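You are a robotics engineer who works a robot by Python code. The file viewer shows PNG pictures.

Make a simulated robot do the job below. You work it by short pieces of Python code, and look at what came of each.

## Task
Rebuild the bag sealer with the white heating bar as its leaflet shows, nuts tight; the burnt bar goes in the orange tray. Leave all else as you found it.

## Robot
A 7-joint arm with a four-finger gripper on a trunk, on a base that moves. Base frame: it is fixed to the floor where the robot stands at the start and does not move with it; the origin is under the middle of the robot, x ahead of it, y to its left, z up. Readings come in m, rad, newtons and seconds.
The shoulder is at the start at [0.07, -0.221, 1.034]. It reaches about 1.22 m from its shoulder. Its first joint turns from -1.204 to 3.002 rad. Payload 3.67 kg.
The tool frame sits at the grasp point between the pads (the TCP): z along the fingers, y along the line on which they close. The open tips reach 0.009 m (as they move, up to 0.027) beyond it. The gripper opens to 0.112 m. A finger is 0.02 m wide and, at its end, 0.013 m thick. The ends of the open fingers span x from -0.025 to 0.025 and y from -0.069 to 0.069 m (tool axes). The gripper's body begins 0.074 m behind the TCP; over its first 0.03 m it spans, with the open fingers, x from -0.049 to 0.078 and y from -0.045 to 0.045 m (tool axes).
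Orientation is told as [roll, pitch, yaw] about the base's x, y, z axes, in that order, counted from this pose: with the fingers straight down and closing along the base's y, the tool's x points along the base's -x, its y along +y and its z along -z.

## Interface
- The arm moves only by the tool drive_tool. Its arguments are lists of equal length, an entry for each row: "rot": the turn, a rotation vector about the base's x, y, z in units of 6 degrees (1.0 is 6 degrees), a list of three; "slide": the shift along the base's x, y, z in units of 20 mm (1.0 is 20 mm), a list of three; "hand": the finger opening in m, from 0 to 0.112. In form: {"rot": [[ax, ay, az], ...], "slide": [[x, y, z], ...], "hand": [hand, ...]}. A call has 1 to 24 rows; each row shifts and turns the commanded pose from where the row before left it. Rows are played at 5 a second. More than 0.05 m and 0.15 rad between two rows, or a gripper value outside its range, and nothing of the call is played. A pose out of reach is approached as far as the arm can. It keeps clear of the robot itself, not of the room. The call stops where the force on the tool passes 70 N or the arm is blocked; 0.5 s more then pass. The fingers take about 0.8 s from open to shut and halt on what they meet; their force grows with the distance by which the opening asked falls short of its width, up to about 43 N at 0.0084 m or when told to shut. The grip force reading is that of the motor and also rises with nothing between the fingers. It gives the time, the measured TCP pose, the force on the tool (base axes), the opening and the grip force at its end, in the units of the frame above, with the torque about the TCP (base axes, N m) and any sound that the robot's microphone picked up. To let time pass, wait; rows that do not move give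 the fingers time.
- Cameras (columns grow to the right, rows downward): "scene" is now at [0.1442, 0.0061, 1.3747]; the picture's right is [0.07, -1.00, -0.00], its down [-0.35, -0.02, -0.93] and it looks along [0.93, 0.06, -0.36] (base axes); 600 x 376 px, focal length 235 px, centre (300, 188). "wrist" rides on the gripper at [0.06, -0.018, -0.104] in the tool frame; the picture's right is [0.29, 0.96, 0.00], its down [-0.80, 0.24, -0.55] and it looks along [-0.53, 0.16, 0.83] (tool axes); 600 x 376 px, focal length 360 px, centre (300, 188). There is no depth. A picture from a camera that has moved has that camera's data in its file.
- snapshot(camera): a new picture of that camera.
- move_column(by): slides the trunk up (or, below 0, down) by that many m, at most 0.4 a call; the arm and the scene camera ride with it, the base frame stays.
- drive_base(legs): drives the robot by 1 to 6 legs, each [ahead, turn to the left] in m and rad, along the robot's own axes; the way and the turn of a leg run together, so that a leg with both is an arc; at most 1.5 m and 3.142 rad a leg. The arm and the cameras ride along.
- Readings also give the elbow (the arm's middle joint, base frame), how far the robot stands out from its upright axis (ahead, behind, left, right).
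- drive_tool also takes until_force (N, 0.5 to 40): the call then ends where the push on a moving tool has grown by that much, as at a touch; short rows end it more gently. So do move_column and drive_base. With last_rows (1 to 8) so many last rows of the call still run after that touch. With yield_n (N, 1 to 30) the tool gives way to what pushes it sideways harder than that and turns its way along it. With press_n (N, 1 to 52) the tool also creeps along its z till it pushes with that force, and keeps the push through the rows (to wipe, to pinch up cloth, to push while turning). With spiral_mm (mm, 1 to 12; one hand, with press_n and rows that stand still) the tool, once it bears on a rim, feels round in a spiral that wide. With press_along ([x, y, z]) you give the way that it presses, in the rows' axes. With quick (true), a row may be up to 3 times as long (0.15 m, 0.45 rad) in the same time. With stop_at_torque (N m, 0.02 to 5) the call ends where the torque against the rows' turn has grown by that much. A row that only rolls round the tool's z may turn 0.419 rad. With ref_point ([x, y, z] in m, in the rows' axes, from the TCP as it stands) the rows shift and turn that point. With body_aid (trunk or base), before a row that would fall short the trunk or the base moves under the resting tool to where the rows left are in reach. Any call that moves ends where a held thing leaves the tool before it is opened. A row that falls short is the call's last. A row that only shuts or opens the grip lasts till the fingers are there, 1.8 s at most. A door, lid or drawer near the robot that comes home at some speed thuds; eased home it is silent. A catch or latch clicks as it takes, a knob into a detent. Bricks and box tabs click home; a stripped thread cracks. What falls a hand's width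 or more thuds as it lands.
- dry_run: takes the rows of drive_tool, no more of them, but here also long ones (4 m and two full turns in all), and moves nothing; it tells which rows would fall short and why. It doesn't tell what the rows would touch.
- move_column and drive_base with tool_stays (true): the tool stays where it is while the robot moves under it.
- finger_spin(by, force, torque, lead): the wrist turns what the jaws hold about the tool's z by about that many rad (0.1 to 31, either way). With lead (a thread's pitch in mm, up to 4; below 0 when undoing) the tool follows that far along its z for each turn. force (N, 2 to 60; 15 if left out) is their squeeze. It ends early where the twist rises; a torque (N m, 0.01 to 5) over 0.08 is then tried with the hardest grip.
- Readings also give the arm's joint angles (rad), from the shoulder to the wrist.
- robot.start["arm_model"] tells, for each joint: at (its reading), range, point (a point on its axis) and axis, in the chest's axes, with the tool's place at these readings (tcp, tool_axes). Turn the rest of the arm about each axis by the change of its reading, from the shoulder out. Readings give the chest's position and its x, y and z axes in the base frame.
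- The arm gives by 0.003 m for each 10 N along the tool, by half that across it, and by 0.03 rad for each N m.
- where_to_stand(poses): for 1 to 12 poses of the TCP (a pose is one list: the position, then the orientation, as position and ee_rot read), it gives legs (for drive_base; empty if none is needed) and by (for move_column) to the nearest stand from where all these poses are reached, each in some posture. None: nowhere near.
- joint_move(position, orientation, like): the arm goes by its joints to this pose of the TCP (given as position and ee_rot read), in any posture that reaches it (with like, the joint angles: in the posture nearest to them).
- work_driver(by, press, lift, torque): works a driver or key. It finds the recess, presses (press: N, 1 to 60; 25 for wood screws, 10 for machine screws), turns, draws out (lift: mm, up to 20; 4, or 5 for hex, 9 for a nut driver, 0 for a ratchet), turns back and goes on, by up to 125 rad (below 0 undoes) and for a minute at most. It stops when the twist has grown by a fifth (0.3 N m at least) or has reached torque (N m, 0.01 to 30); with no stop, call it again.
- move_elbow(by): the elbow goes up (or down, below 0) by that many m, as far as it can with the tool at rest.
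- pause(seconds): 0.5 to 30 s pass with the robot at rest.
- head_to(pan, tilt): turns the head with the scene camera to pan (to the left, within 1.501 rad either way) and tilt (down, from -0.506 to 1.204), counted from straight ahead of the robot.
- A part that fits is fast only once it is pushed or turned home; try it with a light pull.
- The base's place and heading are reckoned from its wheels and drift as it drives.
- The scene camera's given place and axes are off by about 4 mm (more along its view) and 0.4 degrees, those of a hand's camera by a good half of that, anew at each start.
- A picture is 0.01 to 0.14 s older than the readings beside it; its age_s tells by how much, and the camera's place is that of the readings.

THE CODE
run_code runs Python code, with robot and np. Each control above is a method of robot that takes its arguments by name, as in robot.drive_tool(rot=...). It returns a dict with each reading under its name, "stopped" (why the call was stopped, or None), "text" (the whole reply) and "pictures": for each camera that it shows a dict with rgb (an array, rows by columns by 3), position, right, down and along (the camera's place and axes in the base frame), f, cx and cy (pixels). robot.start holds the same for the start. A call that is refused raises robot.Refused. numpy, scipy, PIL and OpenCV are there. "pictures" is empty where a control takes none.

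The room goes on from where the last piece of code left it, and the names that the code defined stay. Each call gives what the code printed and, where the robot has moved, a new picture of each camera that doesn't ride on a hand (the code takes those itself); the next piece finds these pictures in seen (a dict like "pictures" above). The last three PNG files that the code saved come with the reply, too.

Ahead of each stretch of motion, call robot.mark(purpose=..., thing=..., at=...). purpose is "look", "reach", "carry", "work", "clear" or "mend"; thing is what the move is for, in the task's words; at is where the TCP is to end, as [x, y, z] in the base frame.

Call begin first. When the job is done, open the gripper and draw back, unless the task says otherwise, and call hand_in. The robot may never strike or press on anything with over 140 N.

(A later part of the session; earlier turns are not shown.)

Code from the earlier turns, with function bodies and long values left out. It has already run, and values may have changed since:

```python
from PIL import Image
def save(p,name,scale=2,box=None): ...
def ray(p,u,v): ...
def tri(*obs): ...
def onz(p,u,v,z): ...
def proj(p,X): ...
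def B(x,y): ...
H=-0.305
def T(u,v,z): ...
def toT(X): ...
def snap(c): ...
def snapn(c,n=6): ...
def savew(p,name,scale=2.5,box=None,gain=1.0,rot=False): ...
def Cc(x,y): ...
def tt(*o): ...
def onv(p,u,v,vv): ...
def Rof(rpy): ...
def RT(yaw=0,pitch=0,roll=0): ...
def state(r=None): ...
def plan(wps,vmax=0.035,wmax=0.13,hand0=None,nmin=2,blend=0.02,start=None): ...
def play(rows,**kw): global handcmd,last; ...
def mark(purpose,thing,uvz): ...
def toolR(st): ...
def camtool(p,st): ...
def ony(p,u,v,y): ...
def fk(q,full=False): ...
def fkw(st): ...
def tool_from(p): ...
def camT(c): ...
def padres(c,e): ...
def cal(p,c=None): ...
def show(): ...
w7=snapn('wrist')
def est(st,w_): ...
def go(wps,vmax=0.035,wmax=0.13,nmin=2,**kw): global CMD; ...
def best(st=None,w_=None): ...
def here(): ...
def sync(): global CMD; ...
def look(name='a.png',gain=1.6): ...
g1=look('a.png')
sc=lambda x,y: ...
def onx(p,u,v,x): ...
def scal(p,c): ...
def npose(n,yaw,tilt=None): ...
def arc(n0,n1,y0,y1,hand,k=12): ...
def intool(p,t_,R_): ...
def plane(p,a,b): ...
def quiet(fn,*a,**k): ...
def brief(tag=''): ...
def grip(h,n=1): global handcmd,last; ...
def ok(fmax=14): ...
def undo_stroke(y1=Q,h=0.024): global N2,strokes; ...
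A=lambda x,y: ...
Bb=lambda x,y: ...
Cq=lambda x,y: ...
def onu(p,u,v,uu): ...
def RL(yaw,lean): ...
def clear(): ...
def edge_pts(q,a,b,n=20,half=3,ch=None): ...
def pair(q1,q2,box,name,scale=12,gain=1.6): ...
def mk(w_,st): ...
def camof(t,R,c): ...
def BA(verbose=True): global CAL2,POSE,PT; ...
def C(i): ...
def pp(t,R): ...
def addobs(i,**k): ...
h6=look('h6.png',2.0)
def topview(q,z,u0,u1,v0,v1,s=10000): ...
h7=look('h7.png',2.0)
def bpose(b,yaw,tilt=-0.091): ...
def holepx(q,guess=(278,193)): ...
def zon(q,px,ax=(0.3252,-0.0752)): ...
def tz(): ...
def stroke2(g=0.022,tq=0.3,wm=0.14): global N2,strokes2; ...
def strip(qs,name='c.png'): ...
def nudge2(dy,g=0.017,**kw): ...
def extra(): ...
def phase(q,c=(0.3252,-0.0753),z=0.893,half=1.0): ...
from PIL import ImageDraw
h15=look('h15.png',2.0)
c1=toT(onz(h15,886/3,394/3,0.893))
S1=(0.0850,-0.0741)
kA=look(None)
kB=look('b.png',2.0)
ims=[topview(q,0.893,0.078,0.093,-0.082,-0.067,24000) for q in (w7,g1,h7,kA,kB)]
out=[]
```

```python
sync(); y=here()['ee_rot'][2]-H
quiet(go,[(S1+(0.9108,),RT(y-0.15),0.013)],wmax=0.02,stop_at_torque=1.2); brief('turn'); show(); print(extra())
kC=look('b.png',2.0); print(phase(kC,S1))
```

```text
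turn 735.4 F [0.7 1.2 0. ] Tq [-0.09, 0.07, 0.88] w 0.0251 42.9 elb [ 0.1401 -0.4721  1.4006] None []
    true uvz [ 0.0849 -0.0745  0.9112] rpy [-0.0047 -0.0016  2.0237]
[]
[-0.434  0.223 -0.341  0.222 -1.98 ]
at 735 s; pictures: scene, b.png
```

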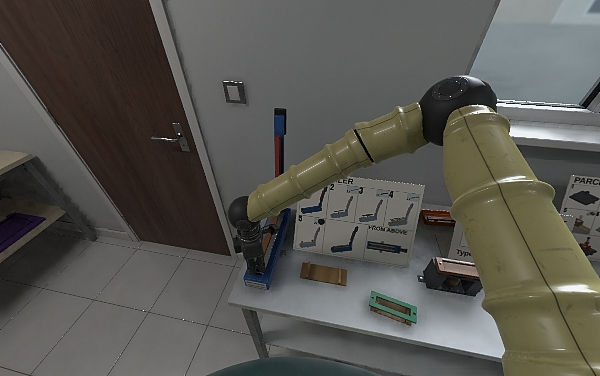

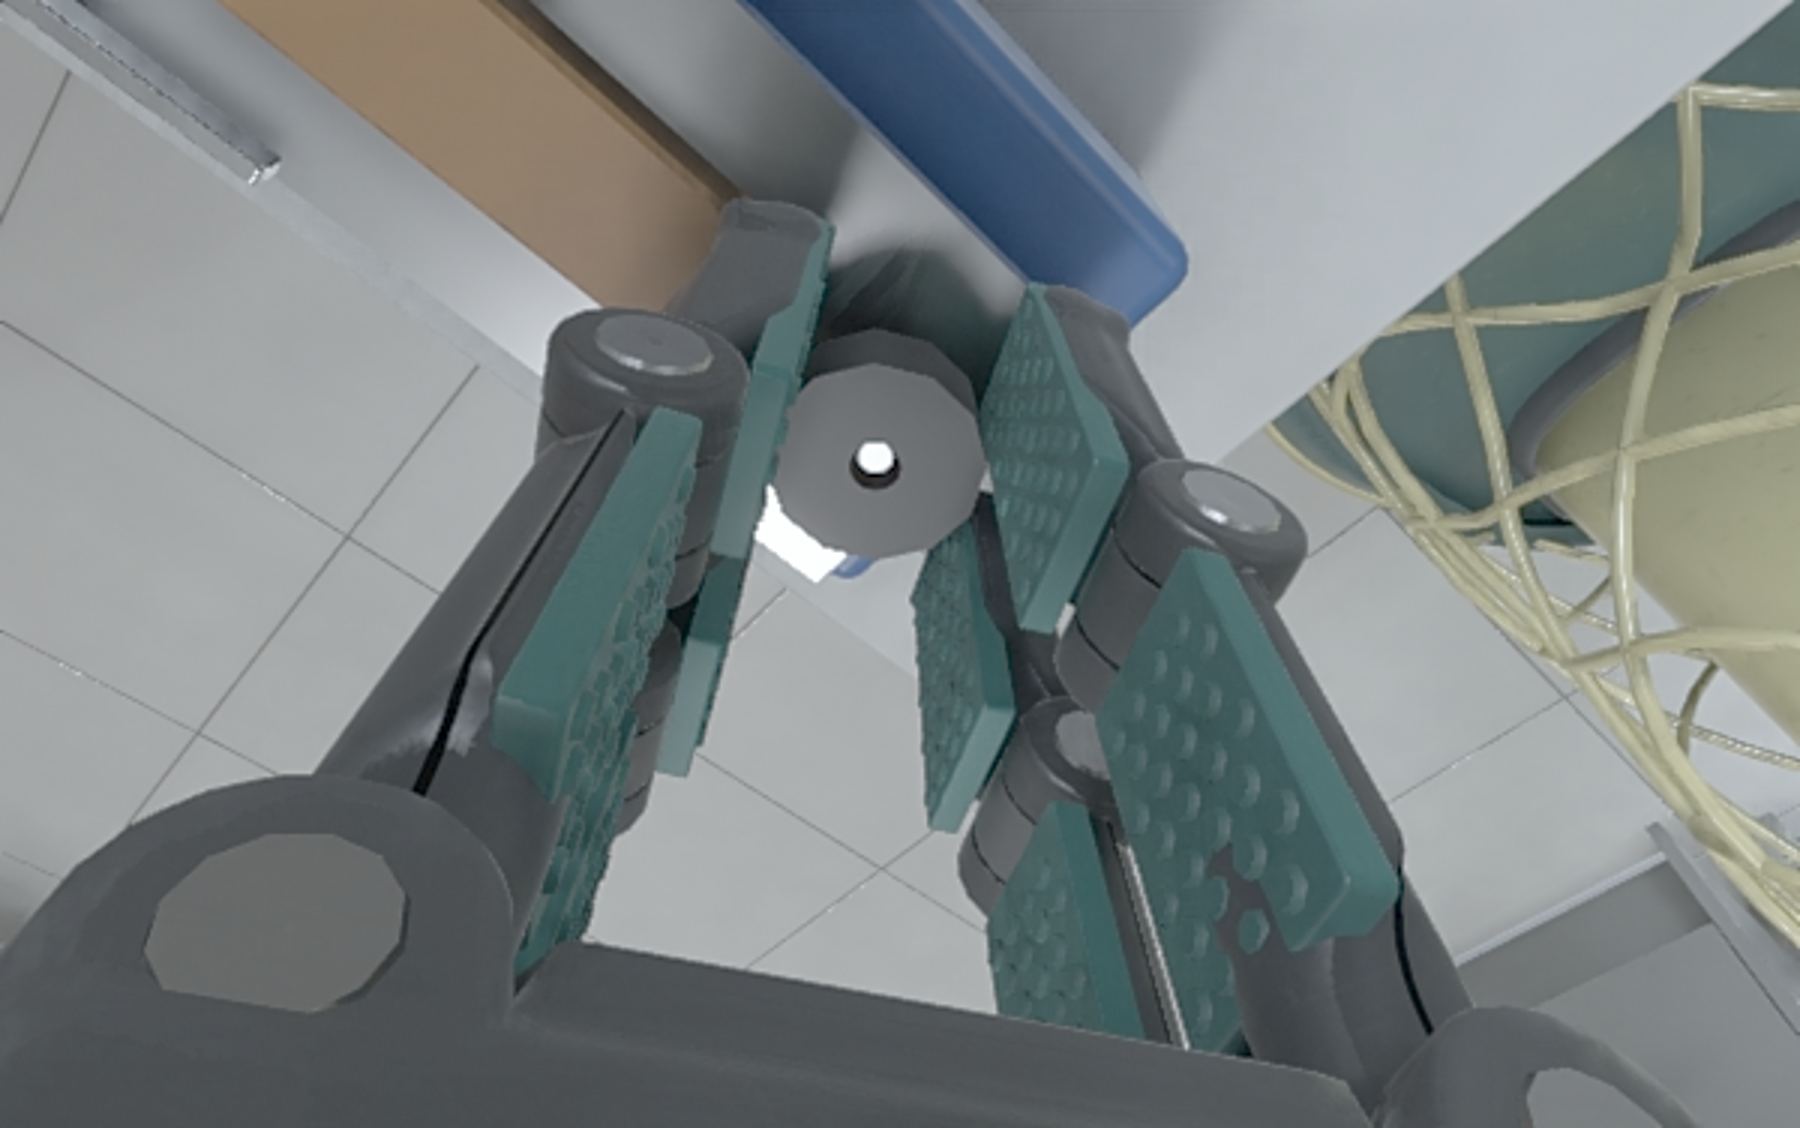

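```python
mark('clear','front knob nut',(0.0,-0.19,1.06))
grip(0.04); sync()
go([((0.085,-0.0745,0.95),RT(1.98),0.05),((0.08,-0.08,1.03),RT(1.4),0.08)]); brief()
f1=look('f1.png',1.6)
ims=[topview(f1,0.876,0.05,0.36,-0.125,-0.025,4000)]
o=ims[0].copy()
for v in (-0.102,-0.086,-0.064,-0.048): o[::2,int((-0.025-v)*4000)]=[255,0,0]
Image.fromarray(np.rot90(o)).save('tv.png')
print(phase(f1,S1))
```

```text
t 738.2 uvz [ 0.0805 -0.0811  1.0294] rpy [ 0.002 -0.003  1.39 ] F [ 0.1  0.1 -0.7] Tq [-0.01, -0.02, 0.03] w 0.0807 gf 0.0 stop None
    ['joint angles: [2.086, 0.003, 1.126, 1.951, -1.187, -1.009, 0.321]', "joints allow a turn about the tool's z of: [2.618, -3.316]"]
    true uvz [ 0.0812 -0.0817  1.0296] rpy [ 0.0006 -0.0025  1.3897]
 738.2 F [ 0.1  0.1 -0.7] Tq [-0.01, -0.02, 0.03] w 0.0807 0.0 elb [ 0.1039 -0.4948  1.4934] None []
[ 0.763 -0.312 -0.515  0.227 -1.512]
at 738 s; pictures: scene, f1.png, tv.png
```

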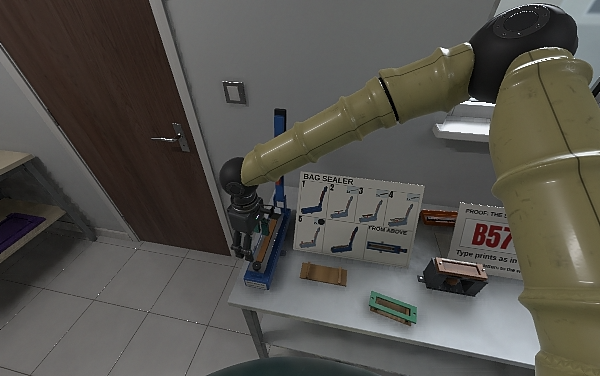

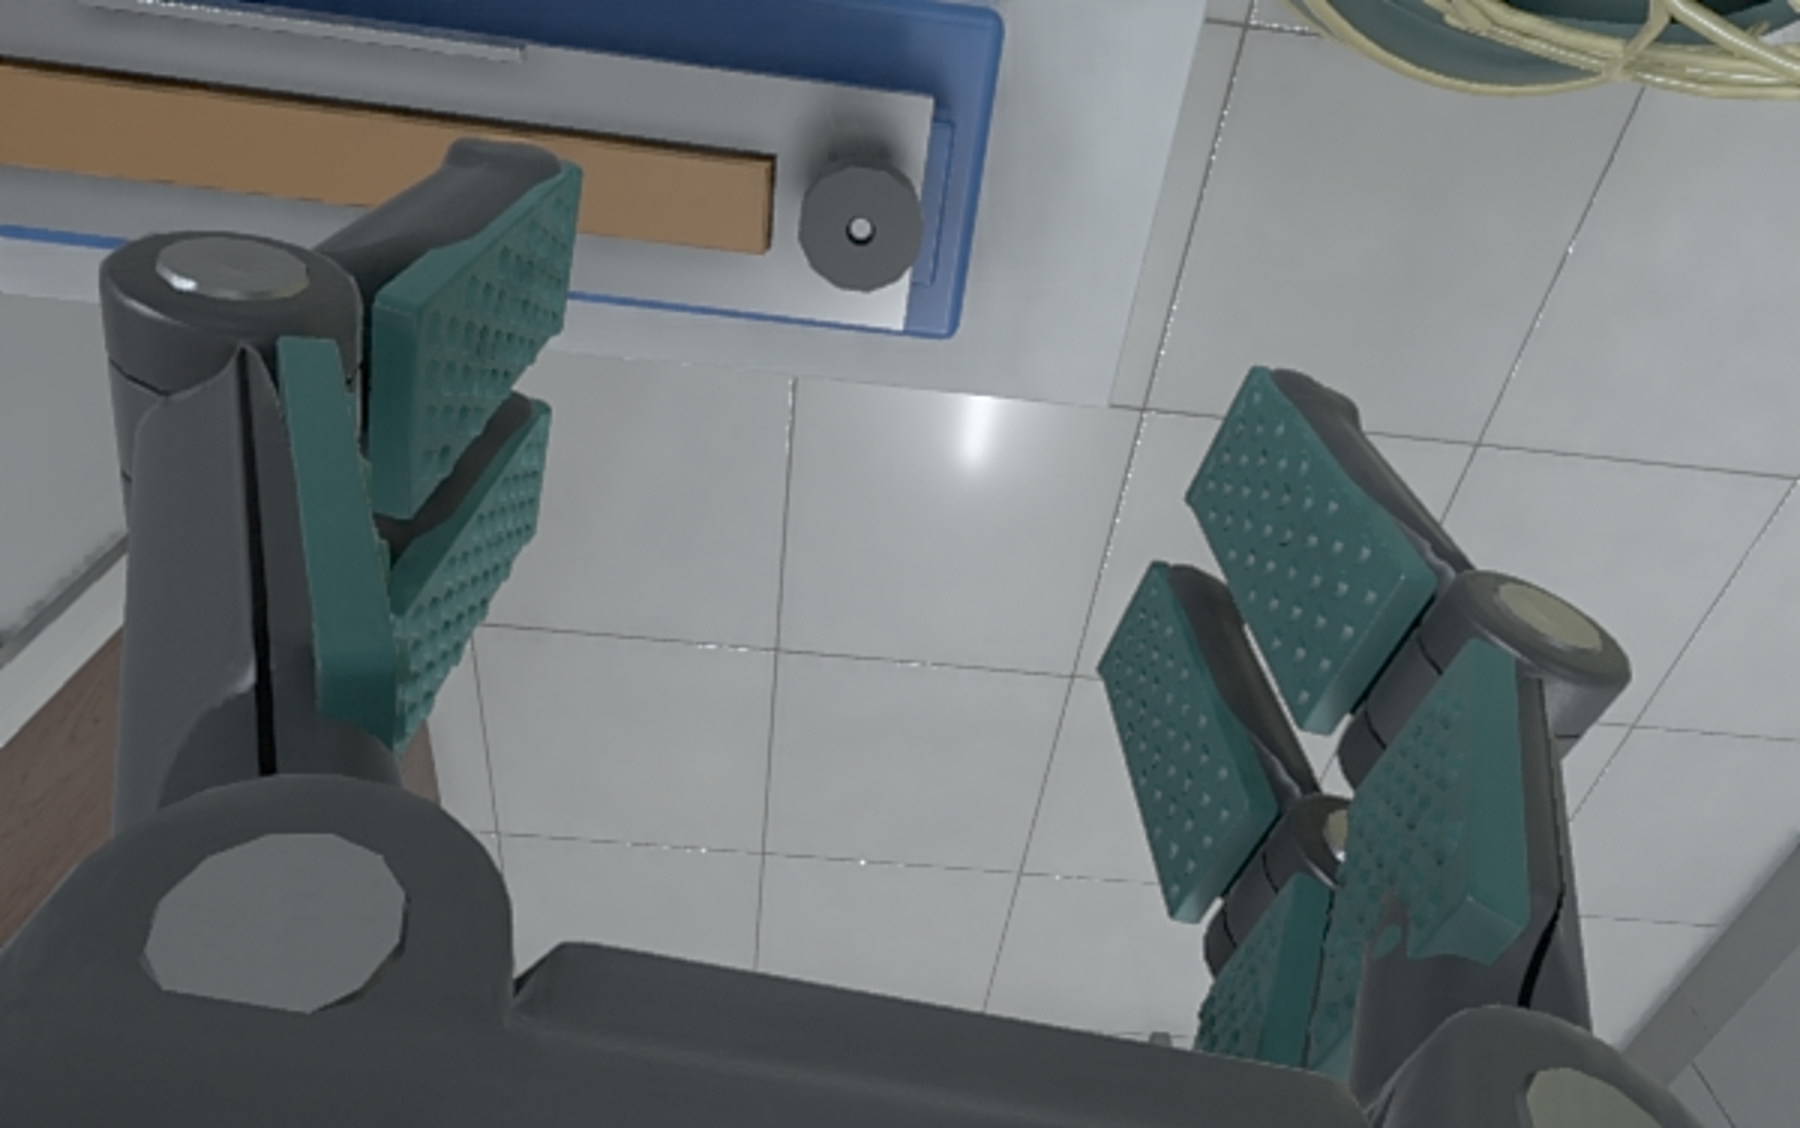

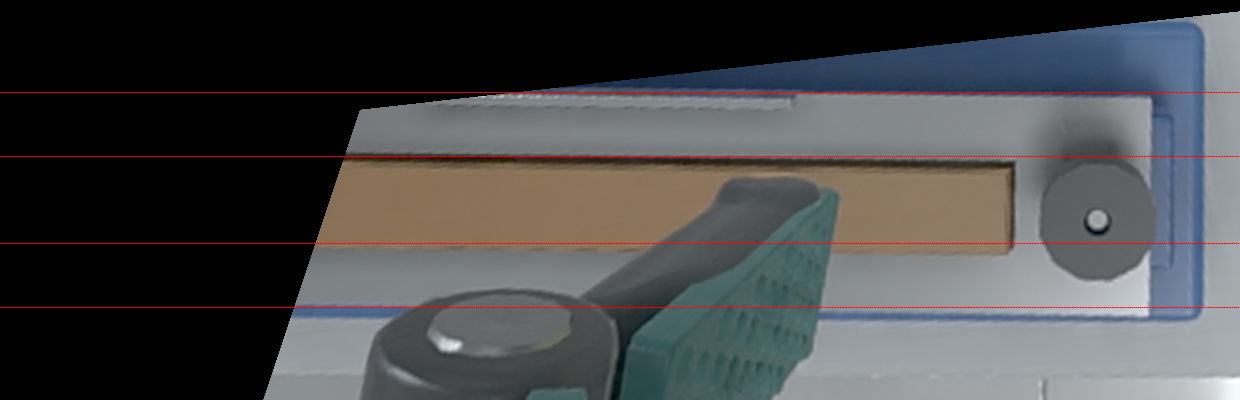

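```python
go([((0.0,-0.19,1.06),RT(1.2),0.08)]); brief(); print(extra())
s=snapn('scene'); savew(s,'s.png',5,(215,95,575,350),1.5)
savew(s,'s2.png',12,(405,190,485,240),1.5)
```

```text
t 739.9 uvz [-0.0004 -0.1911  1.0585] rpy [ 0.005 -0.003  1.195] F [-0.3 -0.4  0.3] Tq [0.0, 0.03, -0.02] w 0.0807 gf 0.1 stop None
    ['joint angles: [2.231, 0.168, 1.103, 2.274, -1.199, -0.932, 0.623]', "joints allow a turn about the tool's z of: [3.316, -3.665]"]
    true uvz [-0.0008 -0.1917  1.0595] rpy [ 0.0049 -0.0019  1.1932]
 739.9 F [-0.3 -0.4  0.3] Tq [0.0, 0.03, -0.02] w 0.0807 0.1 elb [ 0.0651 -0.5778  1.5543] None []
[]
at 740 s; pictures: scene, s.png, s2.png
```

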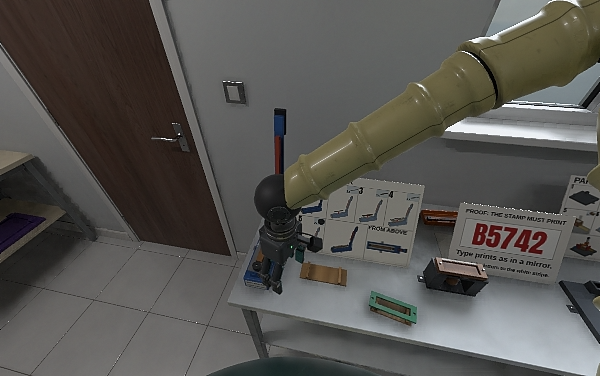

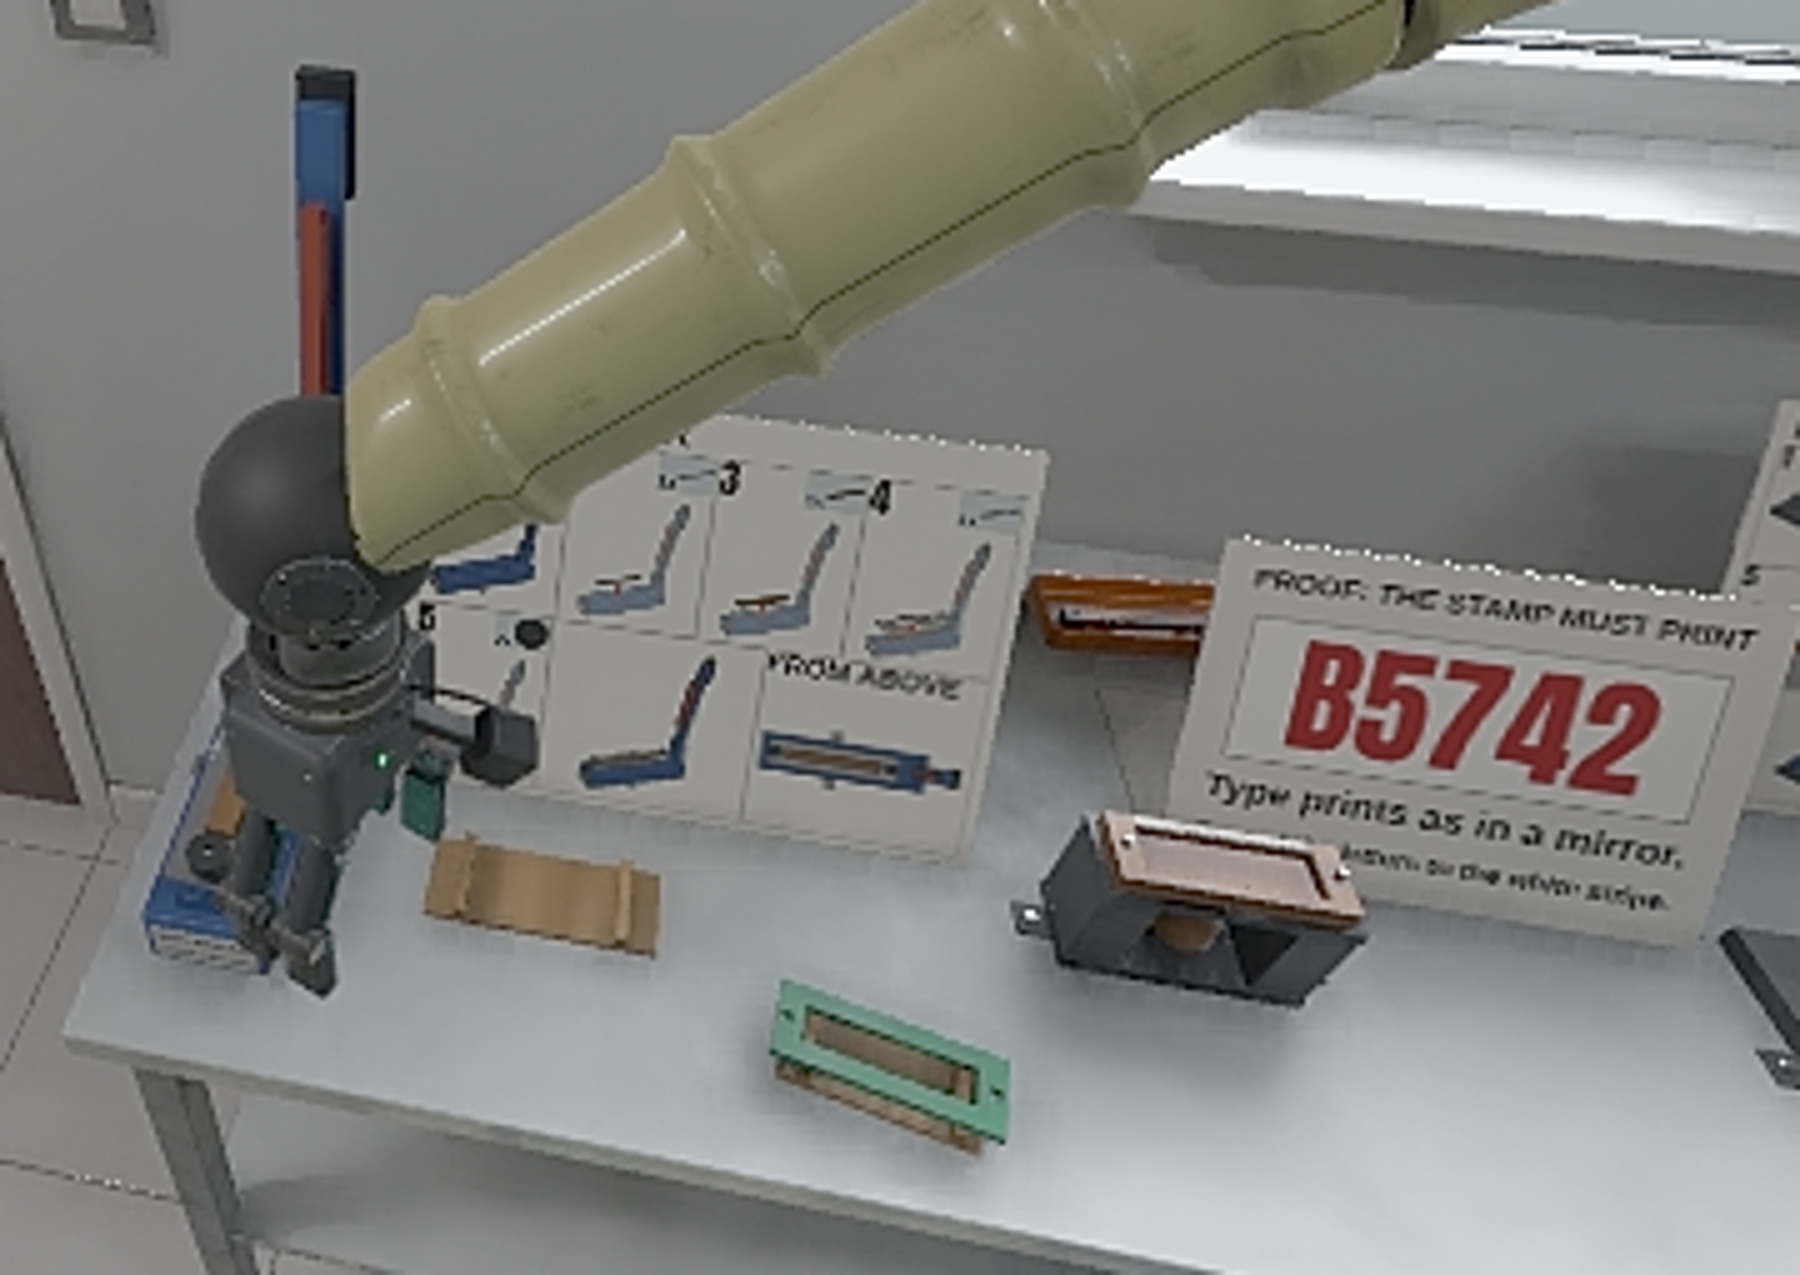

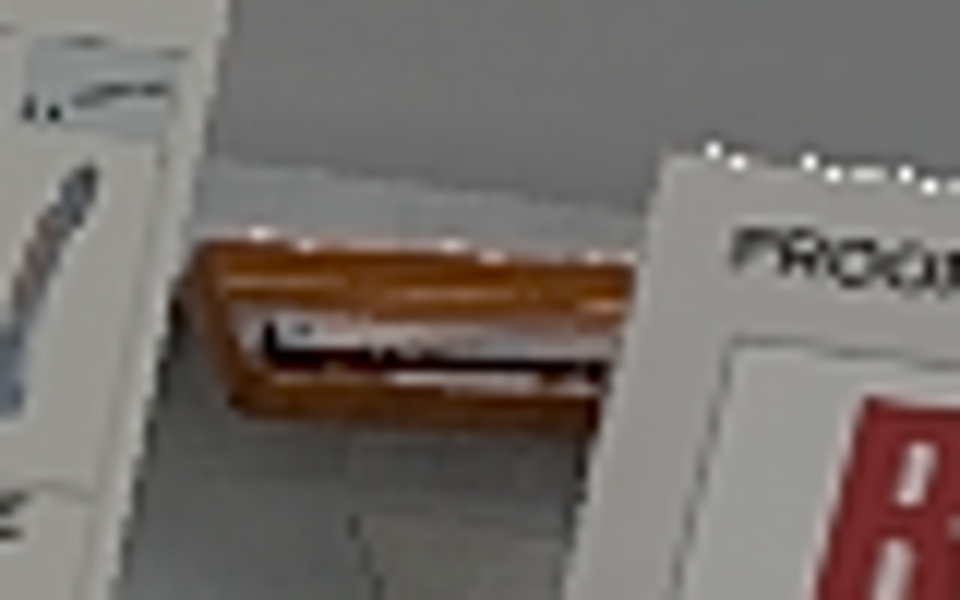

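Request:
hand_in()

```text
Handed in.
```

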